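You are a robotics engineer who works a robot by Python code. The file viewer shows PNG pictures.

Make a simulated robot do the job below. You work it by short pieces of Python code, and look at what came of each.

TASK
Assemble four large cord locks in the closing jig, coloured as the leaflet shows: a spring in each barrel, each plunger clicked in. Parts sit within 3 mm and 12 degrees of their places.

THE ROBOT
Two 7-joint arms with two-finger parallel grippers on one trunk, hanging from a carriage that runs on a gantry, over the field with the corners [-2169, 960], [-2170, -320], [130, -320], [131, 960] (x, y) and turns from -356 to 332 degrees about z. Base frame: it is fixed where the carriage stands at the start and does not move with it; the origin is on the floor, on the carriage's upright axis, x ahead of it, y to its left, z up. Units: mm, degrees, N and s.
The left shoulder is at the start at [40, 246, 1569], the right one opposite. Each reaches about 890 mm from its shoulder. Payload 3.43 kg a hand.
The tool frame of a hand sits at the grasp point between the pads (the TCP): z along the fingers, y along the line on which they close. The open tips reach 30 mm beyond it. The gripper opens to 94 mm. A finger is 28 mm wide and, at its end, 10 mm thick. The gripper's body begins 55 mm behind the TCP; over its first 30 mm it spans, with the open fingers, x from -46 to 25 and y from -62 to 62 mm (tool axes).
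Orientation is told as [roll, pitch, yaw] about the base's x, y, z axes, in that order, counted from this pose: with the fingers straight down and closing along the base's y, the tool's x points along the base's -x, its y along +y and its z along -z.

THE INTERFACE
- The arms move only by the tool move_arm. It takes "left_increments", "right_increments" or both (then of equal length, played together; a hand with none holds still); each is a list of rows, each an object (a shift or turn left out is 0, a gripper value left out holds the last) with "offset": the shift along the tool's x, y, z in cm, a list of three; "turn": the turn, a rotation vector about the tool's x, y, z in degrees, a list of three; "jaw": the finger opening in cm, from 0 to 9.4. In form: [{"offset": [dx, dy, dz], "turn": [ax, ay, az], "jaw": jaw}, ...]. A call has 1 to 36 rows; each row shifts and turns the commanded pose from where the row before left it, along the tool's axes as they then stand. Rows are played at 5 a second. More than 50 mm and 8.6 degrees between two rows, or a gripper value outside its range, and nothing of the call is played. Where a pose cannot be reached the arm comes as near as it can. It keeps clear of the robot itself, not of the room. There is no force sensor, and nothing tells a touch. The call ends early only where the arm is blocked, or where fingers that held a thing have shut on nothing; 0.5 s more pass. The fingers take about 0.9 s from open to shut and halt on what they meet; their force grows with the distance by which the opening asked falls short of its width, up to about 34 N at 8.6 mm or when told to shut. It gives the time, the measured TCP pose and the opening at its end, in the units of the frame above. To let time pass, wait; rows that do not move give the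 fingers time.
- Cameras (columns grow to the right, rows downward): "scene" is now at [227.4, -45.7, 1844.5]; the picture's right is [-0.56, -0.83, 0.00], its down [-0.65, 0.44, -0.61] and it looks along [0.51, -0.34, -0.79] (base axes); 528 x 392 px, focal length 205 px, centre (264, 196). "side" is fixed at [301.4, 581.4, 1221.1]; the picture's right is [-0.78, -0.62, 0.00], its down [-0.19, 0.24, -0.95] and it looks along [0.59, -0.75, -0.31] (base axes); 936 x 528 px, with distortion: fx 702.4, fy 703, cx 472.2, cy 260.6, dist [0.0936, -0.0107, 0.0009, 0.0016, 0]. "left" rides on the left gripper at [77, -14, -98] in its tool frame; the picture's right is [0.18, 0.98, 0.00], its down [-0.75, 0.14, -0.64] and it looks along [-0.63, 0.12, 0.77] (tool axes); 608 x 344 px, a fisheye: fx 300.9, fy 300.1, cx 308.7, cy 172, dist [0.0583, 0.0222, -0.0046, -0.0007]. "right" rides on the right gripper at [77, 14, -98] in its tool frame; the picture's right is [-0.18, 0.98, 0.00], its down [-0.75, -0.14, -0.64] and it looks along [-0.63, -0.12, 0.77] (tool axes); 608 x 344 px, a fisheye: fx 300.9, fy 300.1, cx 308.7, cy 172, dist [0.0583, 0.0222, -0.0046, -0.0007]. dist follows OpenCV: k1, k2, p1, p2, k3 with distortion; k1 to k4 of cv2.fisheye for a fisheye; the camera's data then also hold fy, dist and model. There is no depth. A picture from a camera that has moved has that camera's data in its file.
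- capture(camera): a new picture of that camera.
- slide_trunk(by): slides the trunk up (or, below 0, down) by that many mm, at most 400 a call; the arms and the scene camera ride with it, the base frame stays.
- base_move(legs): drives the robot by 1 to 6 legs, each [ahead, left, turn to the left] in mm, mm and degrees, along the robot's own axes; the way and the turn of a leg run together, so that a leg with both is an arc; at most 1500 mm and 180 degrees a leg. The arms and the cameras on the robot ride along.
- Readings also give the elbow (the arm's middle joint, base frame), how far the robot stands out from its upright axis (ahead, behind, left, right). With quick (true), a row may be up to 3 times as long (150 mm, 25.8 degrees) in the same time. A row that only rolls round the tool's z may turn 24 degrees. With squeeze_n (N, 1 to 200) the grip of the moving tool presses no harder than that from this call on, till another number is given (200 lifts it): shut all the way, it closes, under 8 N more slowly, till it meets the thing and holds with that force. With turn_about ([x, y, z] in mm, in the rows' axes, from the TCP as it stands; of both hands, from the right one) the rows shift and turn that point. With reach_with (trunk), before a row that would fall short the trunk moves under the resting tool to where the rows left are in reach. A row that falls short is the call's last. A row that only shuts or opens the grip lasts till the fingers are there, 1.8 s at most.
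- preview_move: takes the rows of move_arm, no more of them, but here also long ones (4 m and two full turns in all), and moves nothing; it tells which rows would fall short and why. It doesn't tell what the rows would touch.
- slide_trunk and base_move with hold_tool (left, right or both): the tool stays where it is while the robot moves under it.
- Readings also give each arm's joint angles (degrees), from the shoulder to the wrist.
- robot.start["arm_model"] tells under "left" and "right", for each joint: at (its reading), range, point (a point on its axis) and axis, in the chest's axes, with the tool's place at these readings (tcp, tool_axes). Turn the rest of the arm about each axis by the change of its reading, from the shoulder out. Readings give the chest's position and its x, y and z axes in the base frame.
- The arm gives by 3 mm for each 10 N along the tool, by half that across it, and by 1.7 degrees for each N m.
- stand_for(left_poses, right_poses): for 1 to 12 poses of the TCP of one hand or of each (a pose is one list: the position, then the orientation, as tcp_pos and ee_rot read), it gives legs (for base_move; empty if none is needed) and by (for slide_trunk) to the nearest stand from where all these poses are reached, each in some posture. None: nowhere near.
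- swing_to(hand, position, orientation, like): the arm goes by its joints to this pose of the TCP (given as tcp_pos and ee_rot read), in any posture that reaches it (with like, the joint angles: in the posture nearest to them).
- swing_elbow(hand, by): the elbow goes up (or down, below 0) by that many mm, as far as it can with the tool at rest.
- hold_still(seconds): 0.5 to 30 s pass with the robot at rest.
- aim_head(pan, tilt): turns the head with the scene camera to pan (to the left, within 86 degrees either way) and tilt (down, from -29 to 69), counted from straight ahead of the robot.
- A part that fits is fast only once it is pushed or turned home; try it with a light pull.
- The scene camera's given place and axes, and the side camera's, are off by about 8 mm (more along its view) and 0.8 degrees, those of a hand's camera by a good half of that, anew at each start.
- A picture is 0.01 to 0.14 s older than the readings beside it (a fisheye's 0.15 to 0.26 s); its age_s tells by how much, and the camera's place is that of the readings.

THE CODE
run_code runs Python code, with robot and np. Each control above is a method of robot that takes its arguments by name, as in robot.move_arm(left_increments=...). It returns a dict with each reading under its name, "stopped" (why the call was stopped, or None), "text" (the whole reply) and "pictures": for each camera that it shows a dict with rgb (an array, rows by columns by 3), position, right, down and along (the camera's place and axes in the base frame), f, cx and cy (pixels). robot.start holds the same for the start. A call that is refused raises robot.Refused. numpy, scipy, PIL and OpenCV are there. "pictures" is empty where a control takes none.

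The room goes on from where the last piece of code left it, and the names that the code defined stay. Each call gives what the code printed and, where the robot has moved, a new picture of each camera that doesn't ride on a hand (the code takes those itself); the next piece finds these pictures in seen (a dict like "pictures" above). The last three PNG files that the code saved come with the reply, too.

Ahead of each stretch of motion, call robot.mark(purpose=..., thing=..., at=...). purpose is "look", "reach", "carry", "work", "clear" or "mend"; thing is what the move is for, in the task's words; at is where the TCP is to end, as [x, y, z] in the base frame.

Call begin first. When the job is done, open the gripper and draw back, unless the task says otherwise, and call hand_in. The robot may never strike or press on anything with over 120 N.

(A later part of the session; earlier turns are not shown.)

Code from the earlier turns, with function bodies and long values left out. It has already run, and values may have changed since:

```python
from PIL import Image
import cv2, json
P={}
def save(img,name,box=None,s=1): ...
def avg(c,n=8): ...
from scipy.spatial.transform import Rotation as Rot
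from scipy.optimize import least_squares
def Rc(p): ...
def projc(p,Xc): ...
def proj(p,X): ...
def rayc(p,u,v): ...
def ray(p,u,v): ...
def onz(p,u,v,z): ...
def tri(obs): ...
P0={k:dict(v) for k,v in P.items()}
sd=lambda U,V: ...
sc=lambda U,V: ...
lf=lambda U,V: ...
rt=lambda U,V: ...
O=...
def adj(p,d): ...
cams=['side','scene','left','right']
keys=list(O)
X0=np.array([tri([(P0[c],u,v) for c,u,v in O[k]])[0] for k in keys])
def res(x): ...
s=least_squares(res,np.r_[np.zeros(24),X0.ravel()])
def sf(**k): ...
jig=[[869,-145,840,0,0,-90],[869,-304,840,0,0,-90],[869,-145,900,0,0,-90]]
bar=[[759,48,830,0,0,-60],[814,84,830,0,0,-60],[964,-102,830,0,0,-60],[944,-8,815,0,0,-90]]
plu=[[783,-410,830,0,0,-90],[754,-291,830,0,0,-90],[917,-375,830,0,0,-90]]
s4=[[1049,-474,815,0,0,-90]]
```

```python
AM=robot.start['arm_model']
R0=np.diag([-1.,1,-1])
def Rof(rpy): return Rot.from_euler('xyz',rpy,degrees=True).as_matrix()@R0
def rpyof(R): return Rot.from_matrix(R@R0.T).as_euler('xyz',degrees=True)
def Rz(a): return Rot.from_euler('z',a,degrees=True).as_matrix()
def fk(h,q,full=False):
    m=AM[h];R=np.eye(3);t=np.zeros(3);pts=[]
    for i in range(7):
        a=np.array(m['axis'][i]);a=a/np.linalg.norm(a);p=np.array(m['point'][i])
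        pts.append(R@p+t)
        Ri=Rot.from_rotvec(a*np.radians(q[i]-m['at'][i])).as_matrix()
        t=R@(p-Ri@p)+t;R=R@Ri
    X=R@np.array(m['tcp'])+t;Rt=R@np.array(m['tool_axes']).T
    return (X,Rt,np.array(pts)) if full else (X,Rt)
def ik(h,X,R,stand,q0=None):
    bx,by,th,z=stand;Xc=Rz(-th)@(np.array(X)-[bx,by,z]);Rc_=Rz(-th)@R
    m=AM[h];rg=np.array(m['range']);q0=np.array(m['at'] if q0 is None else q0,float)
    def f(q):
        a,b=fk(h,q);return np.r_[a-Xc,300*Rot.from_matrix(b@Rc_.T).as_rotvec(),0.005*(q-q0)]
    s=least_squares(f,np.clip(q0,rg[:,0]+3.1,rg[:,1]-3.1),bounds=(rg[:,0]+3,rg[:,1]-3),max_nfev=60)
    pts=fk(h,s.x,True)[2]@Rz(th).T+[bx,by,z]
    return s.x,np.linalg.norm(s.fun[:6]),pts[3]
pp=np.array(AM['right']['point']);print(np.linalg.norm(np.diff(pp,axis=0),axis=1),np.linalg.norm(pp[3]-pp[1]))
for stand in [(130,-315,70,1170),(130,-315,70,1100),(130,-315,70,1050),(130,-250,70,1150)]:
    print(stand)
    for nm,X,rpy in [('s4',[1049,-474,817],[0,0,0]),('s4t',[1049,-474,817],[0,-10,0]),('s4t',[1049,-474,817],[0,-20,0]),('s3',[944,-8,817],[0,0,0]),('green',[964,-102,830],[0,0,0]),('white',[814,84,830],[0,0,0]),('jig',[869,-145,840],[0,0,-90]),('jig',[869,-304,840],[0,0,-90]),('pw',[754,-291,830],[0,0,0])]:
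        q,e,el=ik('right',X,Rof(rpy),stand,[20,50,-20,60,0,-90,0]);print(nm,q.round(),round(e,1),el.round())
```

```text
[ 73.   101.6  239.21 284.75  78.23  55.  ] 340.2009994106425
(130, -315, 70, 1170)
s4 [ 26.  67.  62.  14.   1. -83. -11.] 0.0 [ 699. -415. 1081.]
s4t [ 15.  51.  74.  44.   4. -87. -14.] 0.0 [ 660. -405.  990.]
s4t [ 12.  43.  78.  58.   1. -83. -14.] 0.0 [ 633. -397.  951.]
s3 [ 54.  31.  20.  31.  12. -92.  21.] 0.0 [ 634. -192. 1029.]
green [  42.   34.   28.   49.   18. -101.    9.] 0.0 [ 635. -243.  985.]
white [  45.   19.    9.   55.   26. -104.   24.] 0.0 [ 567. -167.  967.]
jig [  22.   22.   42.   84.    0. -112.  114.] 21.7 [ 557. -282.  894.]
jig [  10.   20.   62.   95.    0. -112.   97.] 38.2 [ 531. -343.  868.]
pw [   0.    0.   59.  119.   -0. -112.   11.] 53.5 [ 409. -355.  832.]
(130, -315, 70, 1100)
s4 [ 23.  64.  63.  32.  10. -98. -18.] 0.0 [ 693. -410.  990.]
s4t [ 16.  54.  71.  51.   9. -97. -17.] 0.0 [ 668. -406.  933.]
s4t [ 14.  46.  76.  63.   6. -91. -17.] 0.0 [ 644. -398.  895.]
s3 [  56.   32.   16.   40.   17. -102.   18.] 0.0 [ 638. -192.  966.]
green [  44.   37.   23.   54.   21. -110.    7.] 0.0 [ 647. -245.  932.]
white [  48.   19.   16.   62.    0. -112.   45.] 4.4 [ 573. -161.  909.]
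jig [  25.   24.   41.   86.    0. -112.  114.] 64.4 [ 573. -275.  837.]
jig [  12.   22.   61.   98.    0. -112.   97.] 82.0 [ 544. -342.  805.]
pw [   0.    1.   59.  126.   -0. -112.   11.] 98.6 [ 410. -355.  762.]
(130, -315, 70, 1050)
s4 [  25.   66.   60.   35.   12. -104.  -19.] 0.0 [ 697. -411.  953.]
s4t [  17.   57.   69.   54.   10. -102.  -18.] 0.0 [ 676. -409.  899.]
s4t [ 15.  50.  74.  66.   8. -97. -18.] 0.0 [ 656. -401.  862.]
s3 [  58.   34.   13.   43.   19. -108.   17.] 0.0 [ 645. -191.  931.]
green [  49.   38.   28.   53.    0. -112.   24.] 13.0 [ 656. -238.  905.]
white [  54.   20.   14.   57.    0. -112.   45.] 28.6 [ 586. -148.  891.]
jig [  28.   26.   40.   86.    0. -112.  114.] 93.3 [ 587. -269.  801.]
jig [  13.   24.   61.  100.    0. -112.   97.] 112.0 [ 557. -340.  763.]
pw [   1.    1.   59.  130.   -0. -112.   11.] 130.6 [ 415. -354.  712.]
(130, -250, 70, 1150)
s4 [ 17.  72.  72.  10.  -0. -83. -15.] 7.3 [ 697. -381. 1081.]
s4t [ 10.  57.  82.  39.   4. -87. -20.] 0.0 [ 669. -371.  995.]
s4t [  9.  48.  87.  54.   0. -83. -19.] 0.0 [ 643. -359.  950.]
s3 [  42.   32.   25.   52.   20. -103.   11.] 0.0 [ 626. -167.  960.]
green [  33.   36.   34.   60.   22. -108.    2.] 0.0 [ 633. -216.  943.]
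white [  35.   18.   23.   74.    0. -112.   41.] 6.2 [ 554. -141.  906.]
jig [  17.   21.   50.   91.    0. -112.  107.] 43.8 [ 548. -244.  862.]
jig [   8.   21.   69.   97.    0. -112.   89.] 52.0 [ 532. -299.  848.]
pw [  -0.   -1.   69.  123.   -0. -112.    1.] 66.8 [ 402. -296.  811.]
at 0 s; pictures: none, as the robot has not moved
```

```python
T=[('s4',[1049,-474,817],[0,0,-90]),('s4t10',[1049,-474,817],[0,-10,0]),('s4t20',[1049,-474,817],[0,-20,0]),('s3',[944,-8,817],[0,0,-90]),('s1',[860,54,817],[0,0,-90]),('green',[964,-102,830],[0,0,0]),('white',[814,84,830],[0,0,-90]),('orange',[759,48,830],[0,0,0]),('jig1',[869,-145,900],[0,0,-90]),('jig4',[869,-304,900],[0,0,-90]),('pw',[754,-291,880],[0,0,0]),('pb',[783,-410,880],[0,0,-90])]
for b in [(130,-315,70),(130,-220,65),(130,-120,60)]:
  for z in [1200,1250,1300,1350]:
    stand=(*b,z);out=[]
    for nm,X,rpy in T:
        q,e,el=ik('right',X,Rof(rpy),stand,[20,40,50,60,0,-90,0]);out.append(f"{nm}:{e:.0f}/{q[3]:.0f}/{q[5]:.0f}/{q[6]:.0f}")
    print(stand,' '.join(out))
```

```text
(130, -315, 70, 1200) s4:6/10/-79/81 s4t10:0/40/-83/-9 s4t20:0/54/-78/-9 s3:0/18/-82/103 s1:0/31/-88/85 green:0/46/-97/17 white:0/36/-94/83 orange:0/76/-109/36 jig1:40/85/-112/114 jig4:57/96/-112/97 pw:66/121/-112/11 pb:64/116/-112/83
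(130, -315, 70, 1250) s4:19/10/-73/81 s4t10:0/26/-72/-8 s4t20:0/46/-70/-8 s3:8/10/-74/122 s1:0/24/-79/95 green:0/37/-88/17 white:0/31/-84/89 orange:0/70/-102/34 jig1:9/83/-112/114 jig4:25/94/-112/97 pw:34/116/-112/11 pb:32/111/-112/83
(130, -315, 70, 1300) s4:35/10/-68/81 s4t10:11/10/-60/-11 s4t20:0/32/-59/-7 s3:25/10/-69/122 s1:0/11/-71/127 green:0/16/-74/21 white:0/22/-74/99 orange:0/63/-94/31 jig1:0/74/-110/78 jig4:0/88/-112/76 pw:1/111/-112/11 pb:0/106/-112/75
(130, -315, 70, 1350) s4:54/10/-63/81 s4t10:31/10/-54/-11 s4t20:10/10/-45/-14 s3:44/10/-63/122 s1:19/10/-65/131 green:18/10/-66/24 white:4/10/-67/135 orange:0/53/-85/29 jig1:0/65/-100/68 jig4:0/79/-105/61 pw:0/105/-104/6 pb:0/98/-106/57
(130, -220, 65, 1200) s4:23/10/-77/75 s4t10:0/20/-74/-14 s4t20:0/43/-74/-13 s3:0/35/-91/76 s1:0/53/-103/81 green:0/56/-101/13 white:0/63/-109/91 orange:7/88/-112/41 jig1:49/91/-112/106 jig4:57/96/-112/88 pw:66/121/-112/-0 pb:61/111/-112/74
(130, -220, 65, 1250) s4:36/10/-72/75 s4t10:11/10/-64/-17 s4t20:0/31/-64/-13 s3:0/26/-80/83 s1:0/43/-90/75 green:0/49/-93/12 white:0/51/-98/77 orange:0/83/-106/31 jig1:18/88/-112/106 jig4:25/93/-112/88 pw:34/117/-112/-0 pb:29/107/-112/74
(130, -220, 65, 1300) s4:52/10/-67/75 s4t10:28/10/-59/-18 s4t20:7/10/-50/-21 s3:0/12/-71/111 s1:0/33/-76/77 green:0/38/-84/12 white:0/43/-84/76 orange:0/77/-99/29 jig1:0/80/-112/75 jig4:0/87/-112/66 pw:1/111/-112/-0 pb:0/101/-112/59
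(130, -220, 65, 1350) s4:70/10/-62/75 s4t10:48/10/-54/-18 s4t20:28/10/-45/-22 s3:19/10/-65/116 s1:0/21/-67/91 green:1/10/-67/17 white:0/32/-70/80 orange:0/69/-91/26 jig1:0/72/-103/67 jig4:0/79/-105/55 pw:0/105/-104/-3 pb:0/94/-105/48
(130, -120, 60, 1200) s4:49/10/-75/69 s4t10:25/10/-68/-24 s4t20:2/10/-60/-27 s3:0/48/-99/69 s1:0/69/-110/83 green:0/61/-103/7 white:0/82/-112/109 orange:20/98/-112/33 jig1:53/93/-112/97 jig4:51/92/-112/79 pw:65/118/-112/-12 pb:54/103/-112/64
(130, -120, 60, 1250) s4:62/10/-70/69 s4t10:38/10/-63/-24 s4t20:17/10/-55/-28 s3:0/39/-87/67 s1:0/60/-100/73 green:0/54/-95/7 white:0/71/-107/85 orange:0/93/-109/26 jig1:21/91/-112/97 jig4:19/89/-112/79 pw:33/113/-112/-12 pb:21/99/-112/64
(130, -120, 60, 1300) s4:77/10/-65/69 s4t10:55/10/-58/-24 s4t20:34/10/-50/-29 s3:0/28/-76/74 s1:0/50/-87/68 green:0/45/-87/7 white:0/59/-95/68 orange:0/87/-102/24 jig1:0/84/-112/70 jig4:0/83/-111/53 pw:0/108/-112/-12 pb:0/93/-111/44
(130, -120, 60, 1350) s4:95/10/-61/69 s4t10:74/10/-53/-24 s4t20:55/10/-45/-30 s3:1/10/-66/109 s1:0/39/-73/69 green:0/29/-75/7 white:0/51/-81/70 orange:0/80/-94/22 jig1:0/76/-104/62 jig4:0/76/-103/48 pw:0/102/-104/-12 pb:0/86/-103/38
at 0 s; pictures: none, as the robot has not moved
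```

```python
robot.mark(purpose='reach',thing='orange barrel',at=[759,48,830])
th=np.radians(59.8);V=np.array([[np.sin(th),-(1-np.cos(th))],[1-np.cos(th),np.sin(th)]])/th
al=np.linalg.solve(V,Rz(-0.2)[:2,:2]@[128+0.9,-120+0.4]);print(al)
r=robot.base_move(legs=[[float(al[0]),float(al[1]),59.8]]);print(r['text'])
```

```text
[  53.95 -176.  ]
t: 3.1
left_tcp_pos: [281.3, 403.6, 1126.5]
left_ee_rot: [0.0, 0.0, 60.3]
left_gripper_width: 93.9
left_joint angles: [19.0, -4.6, -13.8, 84.2, 1.1, -103.7, 13.5]
left_elbow: [32.8, 146.1, 1259.3]
right_tcp_pos: [641.3, 164.4, 1083.2]
right_ee_rot: [0.0, 0.0, 60.4]
right_gripper_width: 93.8
right_joint angles: [11.6, 1.5, 8.0, 88.0, -1.0, -99.8, -7.1]
right_elbow: [422.1, -122.0, 1243.0]
trunk travel left (down, up): [-722.0, 59.0]
robot x, y, heading: [126.6, -111.9, 60.6]
stands out: [572.0, 94.0, 308.0, 371.0]
chest position: [128.5, -114.9, 1569.7]
chest axes: [[0.4944, 0.8693, -0.0002], [-0.8693, 0.4944, 0.0001], [0.0002, 0.0002, 1.0]]
head pan, tilt: [-34.1, 52.1]
at 3 s; pictures: scene, side
```

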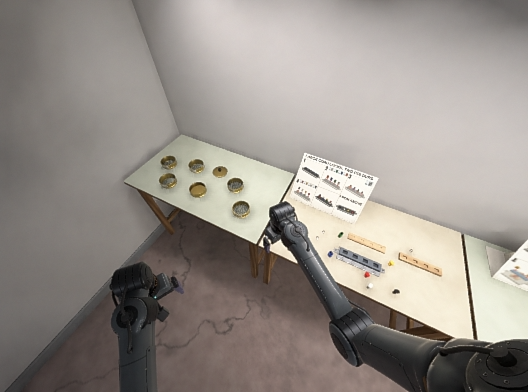

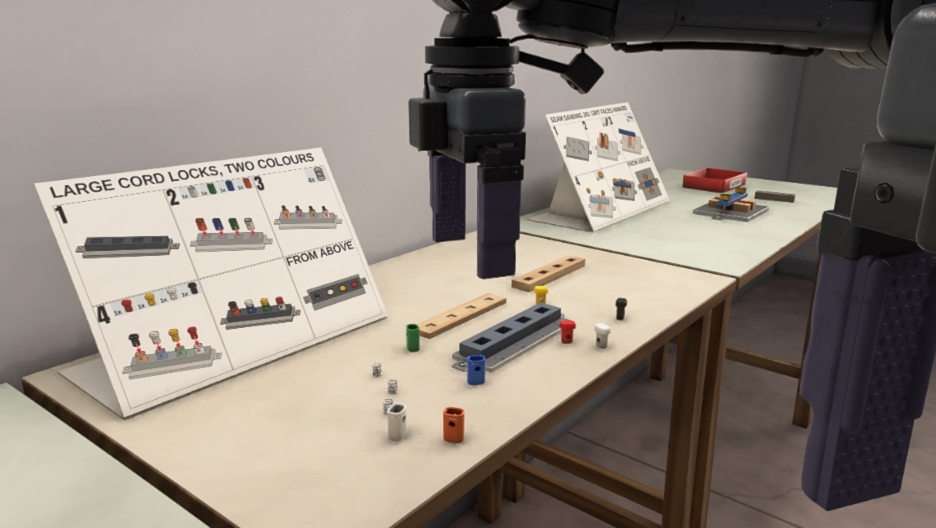

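```python
H='right'
def rd(r): return np.array(r[H+'_tcp_pos'],float),Rof(r[H+'_ee_rot'])
CMD={}
def sync(r): CMD['X'],CMD['R']=rd(r)
sync(r); CMD['jaw']=94
LOG=[]
def brief(r):
    X,R=rd(r)
    print('t',r['t'],'pos',X,'rot',r[H+'_ee_rot'],'w',r[H+'_gripper_width'],'| cmd',CMD['X'],rpyof(CMD['R']),'| q',r[H+'_joint angles'],'chest',r['chest position'][2],'stopped',r['stopped'])
def rows_for(poses):
    X,R=CMD['X'].copy(),CMD['R'].copy();rows=[]
    for Xn,Rn,j in poses:
        row={'offset':[float(v) for v in R.T@(Xn-X)/10],'turn':[float(v) for v in Rot.from_matrix(R.T@Rn).as_rotvec(degrees=True)]}
        if j is not None: row['jaw']=float(j)/10
        rows.append(row);X,R=Xn,Rn
    return rows,X,R
def play(poses,check=True,**k):
    rows,X,R=rows_for(poses)
    r=robot.move_arm(**{H+'_increments':rows},**k)
    CMD['X'],CMD['R']=np.array(X,float),R
    LOG.append((CMD['X'].copy(),R.copy(),r));brief(r)
    if r['stopped']: print(r['text'])
    return r
def preview(poses):
    print(robot.preview_move(**{H+'_increments':rows_for(poses)[0]})['text'])
from math import comb
def path(pts,rpy=None,jaw=None,step=35,rs=(0,1),nmin=2,R1=None):
    """Bezier from the commanded pose over the control points; the turn is spread over the share rs of the time"""
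    C=np.array([CMD['X']]+[np.array(p,float) for p in pts]);n=len(C)-1
    u=np.linspace(0,1,400);B=sum(comb(n,i)*(u**i*(1-u)**(n-i))[:,None]*C[i] for i in range(n+1))
    L=np.r_[0,np.cumsum(np.linalg.norm(np.diff(B,axis=0),axis=1))]
    Ra=CMD['R'];Rb=R1 if R1 is not None else (Ra if rpy is None else Rof(rpy));w=Rot.from_matrix(Ra.T@Rb).as_rotvec()
    def ease(t,a=.25):
        t=np.clip(t,0,1);v=1/(1-a)
        return np.where(t<a,v*t*t/(2*a),np.where(t>1-a,1-v*(1-t)**2/(2*a),v*(t-a/2)))
    for N in range(nmin,80):
        t=np.arange(N+1)/N;s=ease(t)*L[-1];f=ease((t-rs[0])/(rs[1]-rs[0]),.15)
        if np.diff(s).max()<=step and np.diff(f).max()*np.degrees(np.linalg.norm(w))<=8.5: break
    return [(np.array([np.interp(s[i],L+u*1e-9,B[:,k]) for k in range(3)]) if i<N else C[-1],Ra@Rot.from_rotvec(w*f[i]).as_matrix(),jaw if i==1 else None) for i in range(1,N+1)]
SH={}
def shot(name,c=H,n=4):
    rs=[robot.capture(camera=c) for i in range(n)]
    p=dict(rs[-1]['pictures'][c]);p['img']=np.mean([x['pictures'][c]['rgb'].astype(np.float32) for x in rs],0);p['rgb']=p['img'].round().astype(np.uint8)
    p['spread']=float(np.abs(rs[0]['pictures'][c]['rgb'].astype(float)-rs[-1]['pictures'][c]['rgb']).mean())
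    rr=rs[-1] if H+'_tcp_pos' in rs[-1] else LOG[-1][2]
    p['X'],p['R']=rd(rr);p['w']=rr[H+'_gripper_width'];p['cX']=CMD['X'].copy();p['cR']=CMD['R'].copy();p['cam']=c
    SH[name]=p;return p
LOG.append((CMD['X'].copy(),CMD['R'].copy(),r))
shot('a0');shot('a0side','side')
robot.mark(purpose='reach',thing='orange barrel',at=[759,48,880])
r=play(path([[759,48,1083]],[0,0,27],jaw=50))
shot('a1')
r=robot.slide_trunk(by=-205);CMD['X'][2]-=205;LOG.append((CMD['X'].copy(),CMD['R'].copy(),r));brief(r)
p=shot('a2');shot('a2side','side')
for k in ['a0','a1','a2']:
    p=SH[k];print(p['spread'],p['X'],p['R'].T@(p['position']-p['X']),(p['R'].T@Rc(p)).T.round(4).ravel());save(p['rgb'],k+'.png',None,2)
```

```text
t 5.0 pos [ 759.3   48.4 1081.3] rot [0.2, 0.2, 27.1] w 49.6 | cmd [ 759.   48. 1083.] [ 0.  0. 27.] | q [11.6, 6.8, 25.4, 85.6, 8.0, -99.3, -0.9] chest 1569.7 stopped None
t 8.0 pos [758.   49.4 875.9] rot [0.1, 0.2, 27.3] w 49.6 | cmd [759.  48. 878.] [ 0.  0. 27.] | q [11.5, 6.9, 24.8, 85.7, 9.9, -99.3, -2.2] chest 1364.2 stopped None
0.8143248291513668 [ 641.3  164.4 1083.2] [ 77.55  13.22 -98.1 ] [-0.18  0.98 -0.   -0.75 -0.14 -0.64 -0.63 -0.12  0.77]
2.089676407588739 [ 759.3   48.4 1081.3] [ 77.45  14.07 -96.28] [-0.18  0.98 -0.   -0.75 -0.14 -0.64 -0.63 -0.12  0.77]
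5.464171192880457 [758.   49.4 875.9] [ 75.13  14.01 -98.41] [-0.18  0.98 -0.   -0.76 -0.14 -0.64 -0.63 -0.12  0.77]
at 8 s; pictures: scene, side, a0.png, a1.png, a2.png
```

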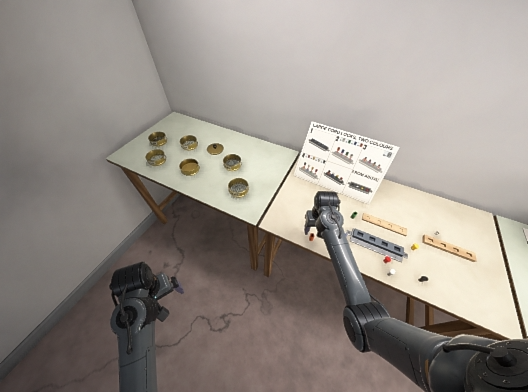

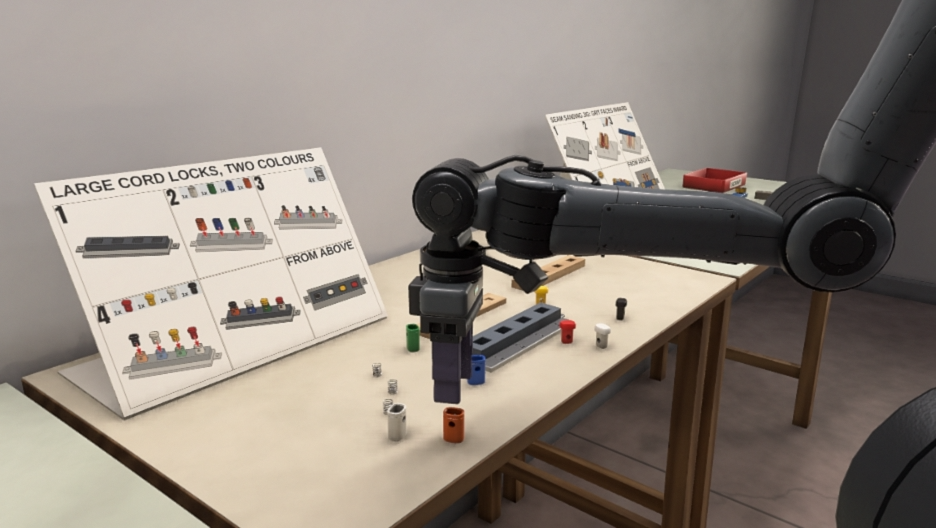

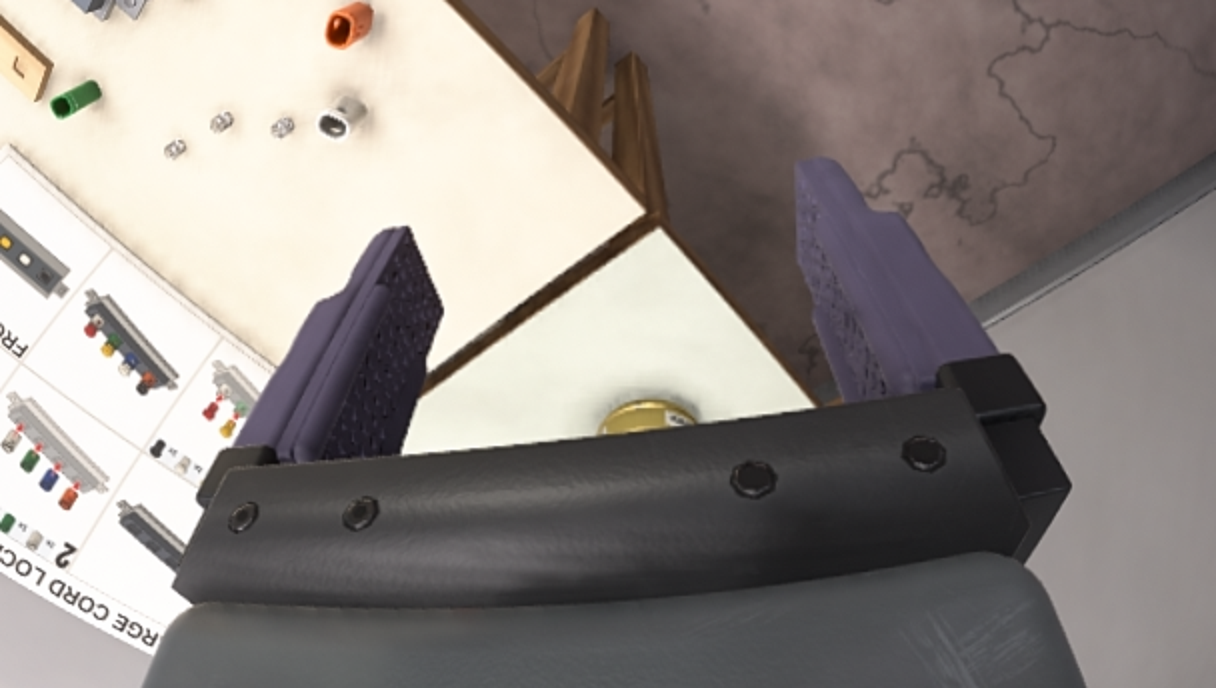

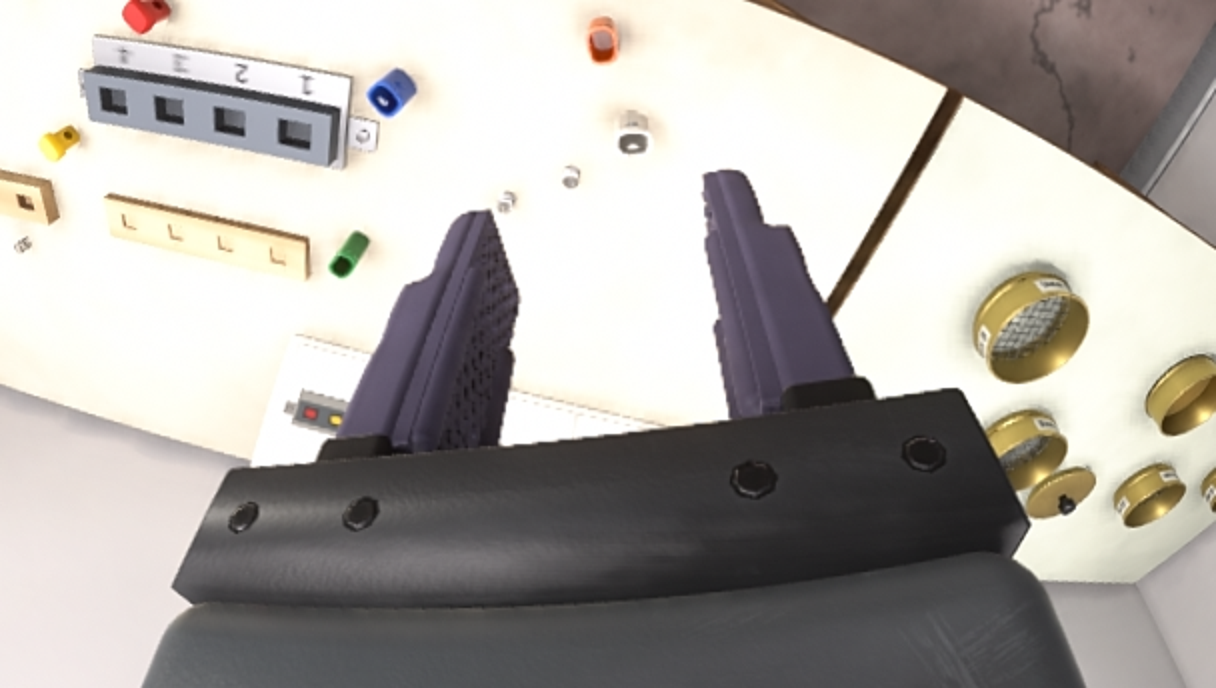

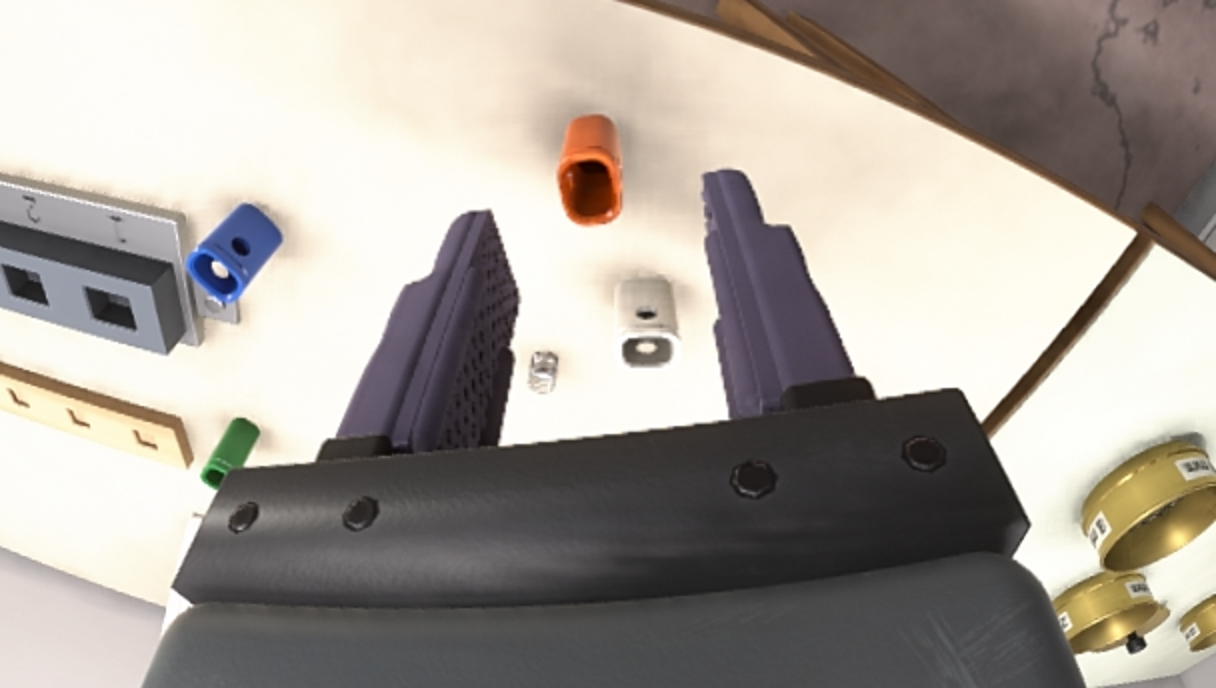

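```python
p=shot('a2',n=8);print(p['spread'],p['X'],p['position'])
rr=robot.capture(camera='right');print(rr['text'])
save(p['rgb'],'a.png',(240,45,380,205),8)
save(p['rgb'],'b.png',(0,80,160,250),8)
save(SH['a1']['rgb'],'c.png',(0,0,220,150),7)
```

```text
2.160074969400245 [758.   49.4 875.9] [685.2  27.4 974.6]
taken
at 8 s; pictures: a.png, b.png, c.png
```

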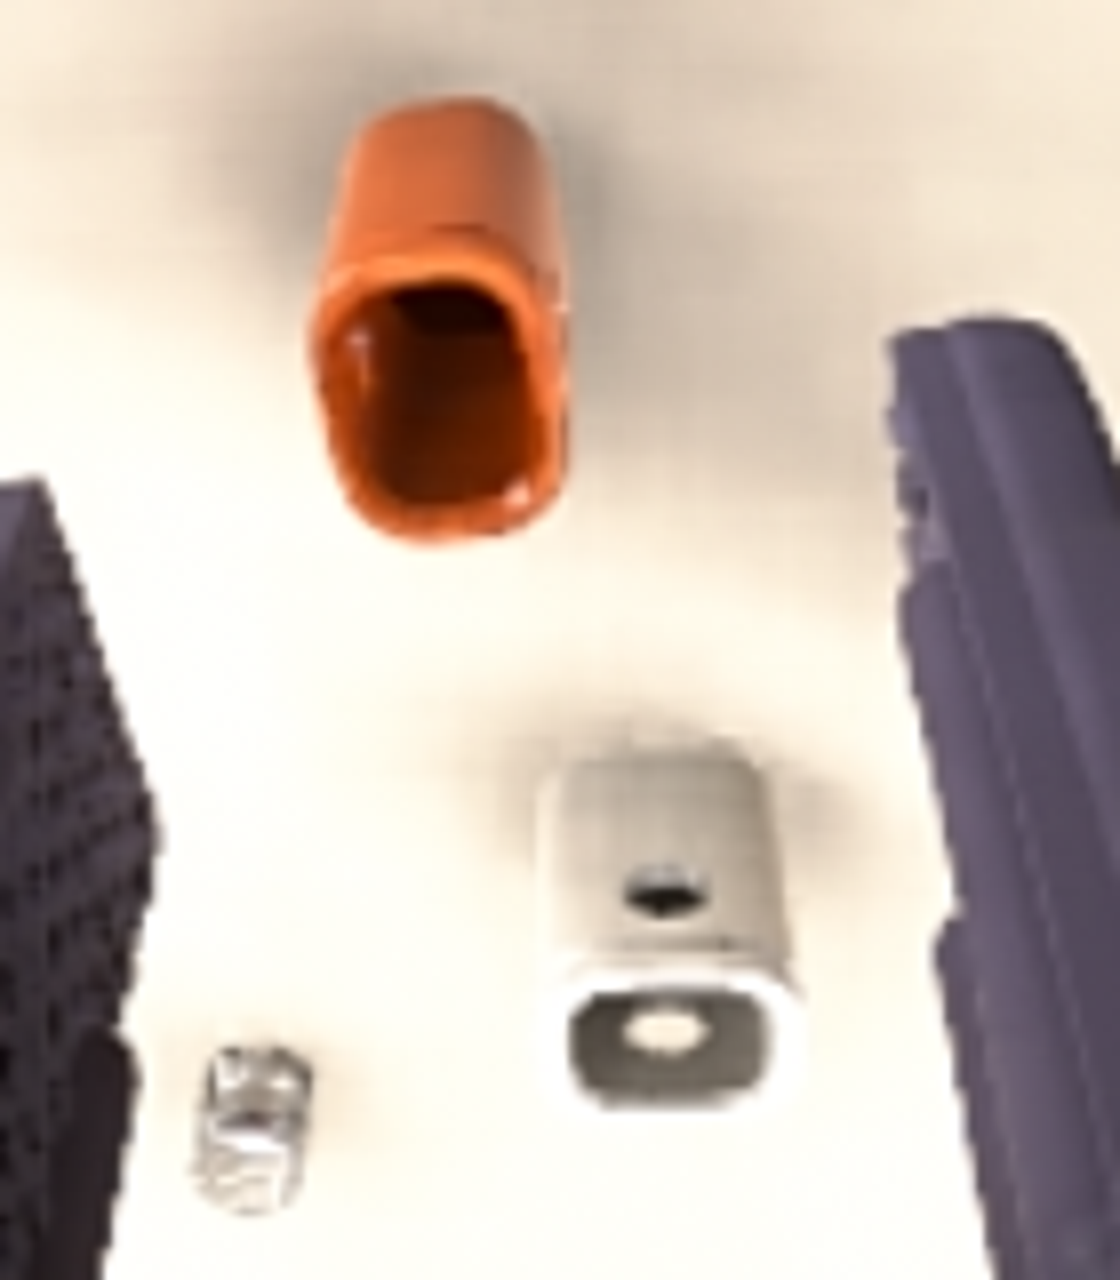

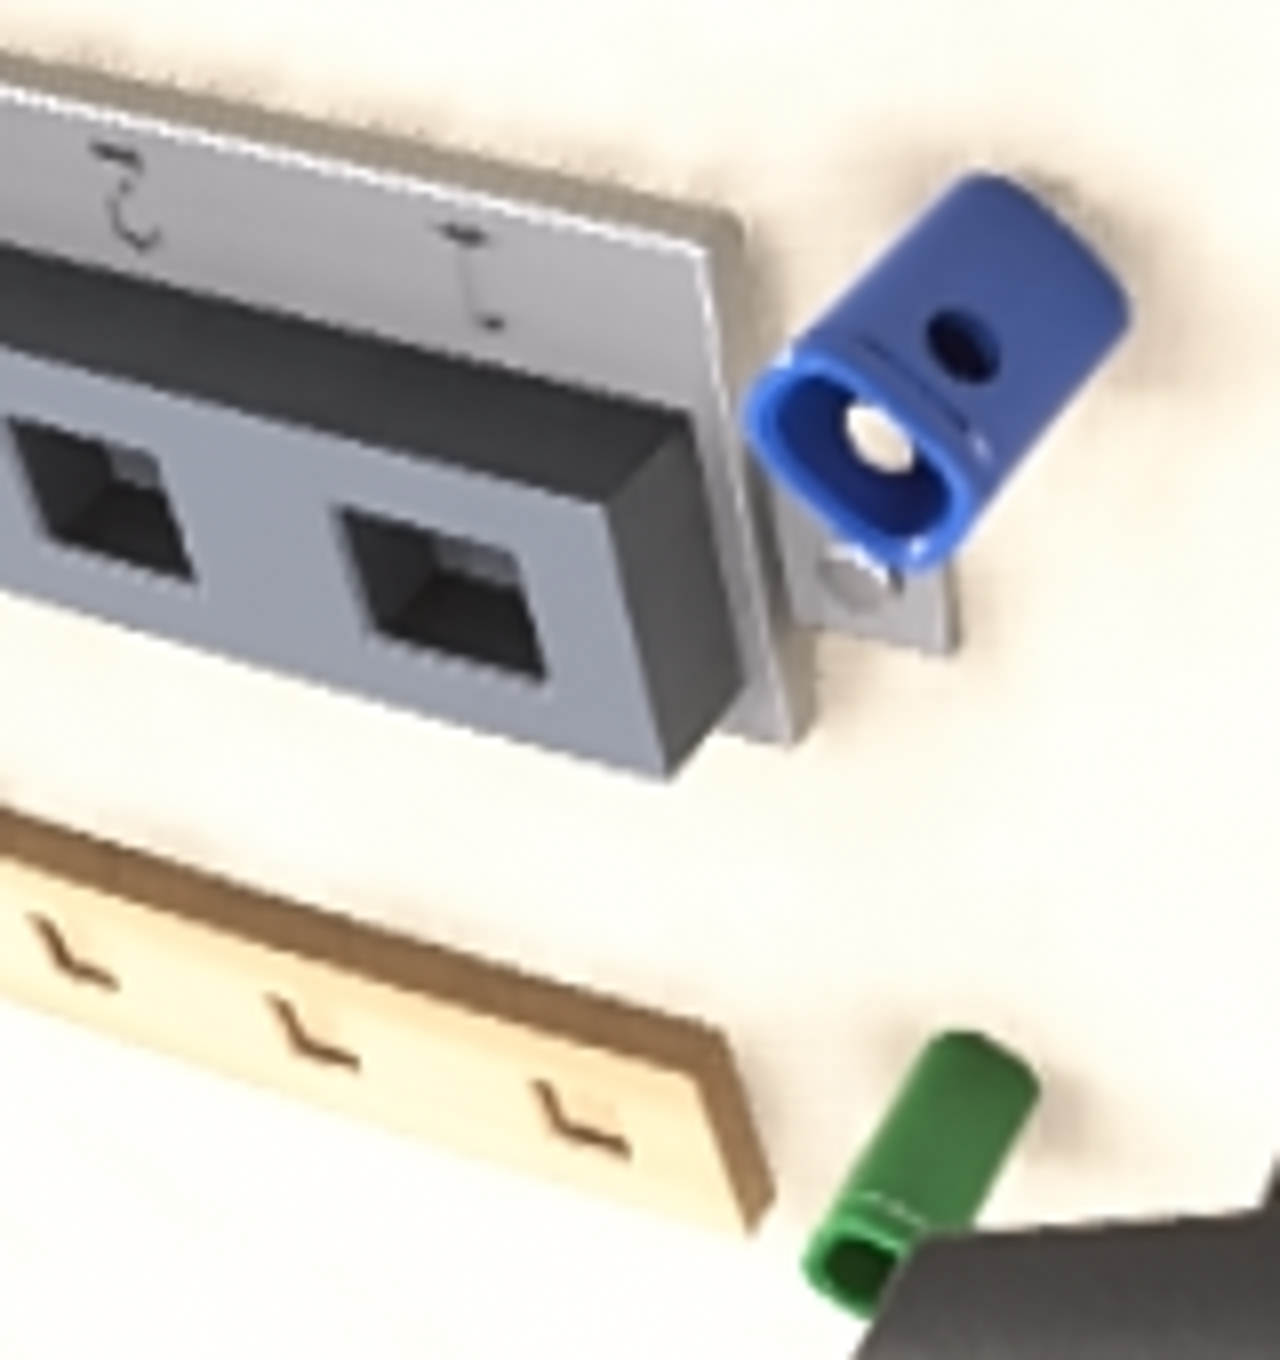

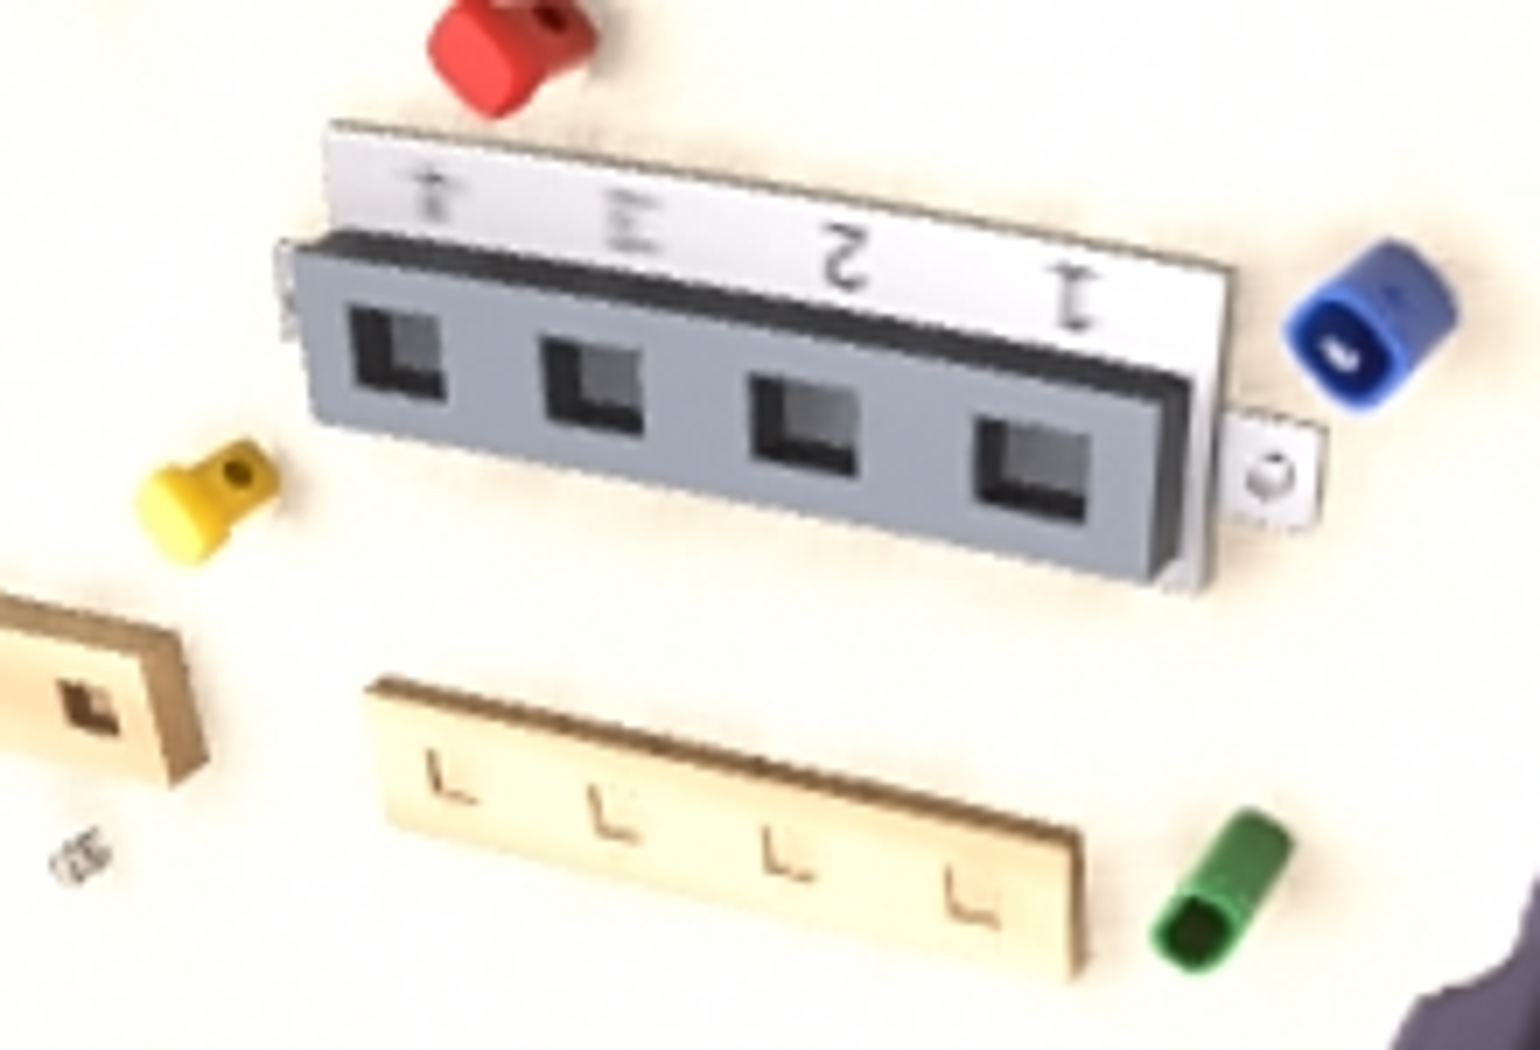

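```python
def tile(items,name,s,gam=1):
    ims=[]
    for img,box in items:
        im=Image.fromarray((255*(np.asarray(img,float)/255)**gam).astype(np.uint8)).crop(box);ims.append(im.resize((im.width*s,im.height*s),Image.BICUBIC))
    W=sum(i.width for i in ims);o=Image.new('RGB',(W,max(i.height for i in ims)));x=0
    for i in ims:o.paste(i,(x,0));x+=i.width
    o.save(name)
tile([(SH['a0']['rgb'],(160,100,235,190)),(SH['a0']['rgb'],(385,70,460,160))],'a.png',10,.7)
tile([(SH['a2']['rgb'],(200,95,275,185)),(SH['a2']['rgb'],(335,75,410,165))],'b.png',10,.7)
tile([(SH['a0side']['rgb'],(415,140,535,290)),(shot('a2side','side')['rgb'],(400,310,490,460))],'c.png',7,.7)
```

```text
at 8 s; pictures: a.png, b.png, c.png
```

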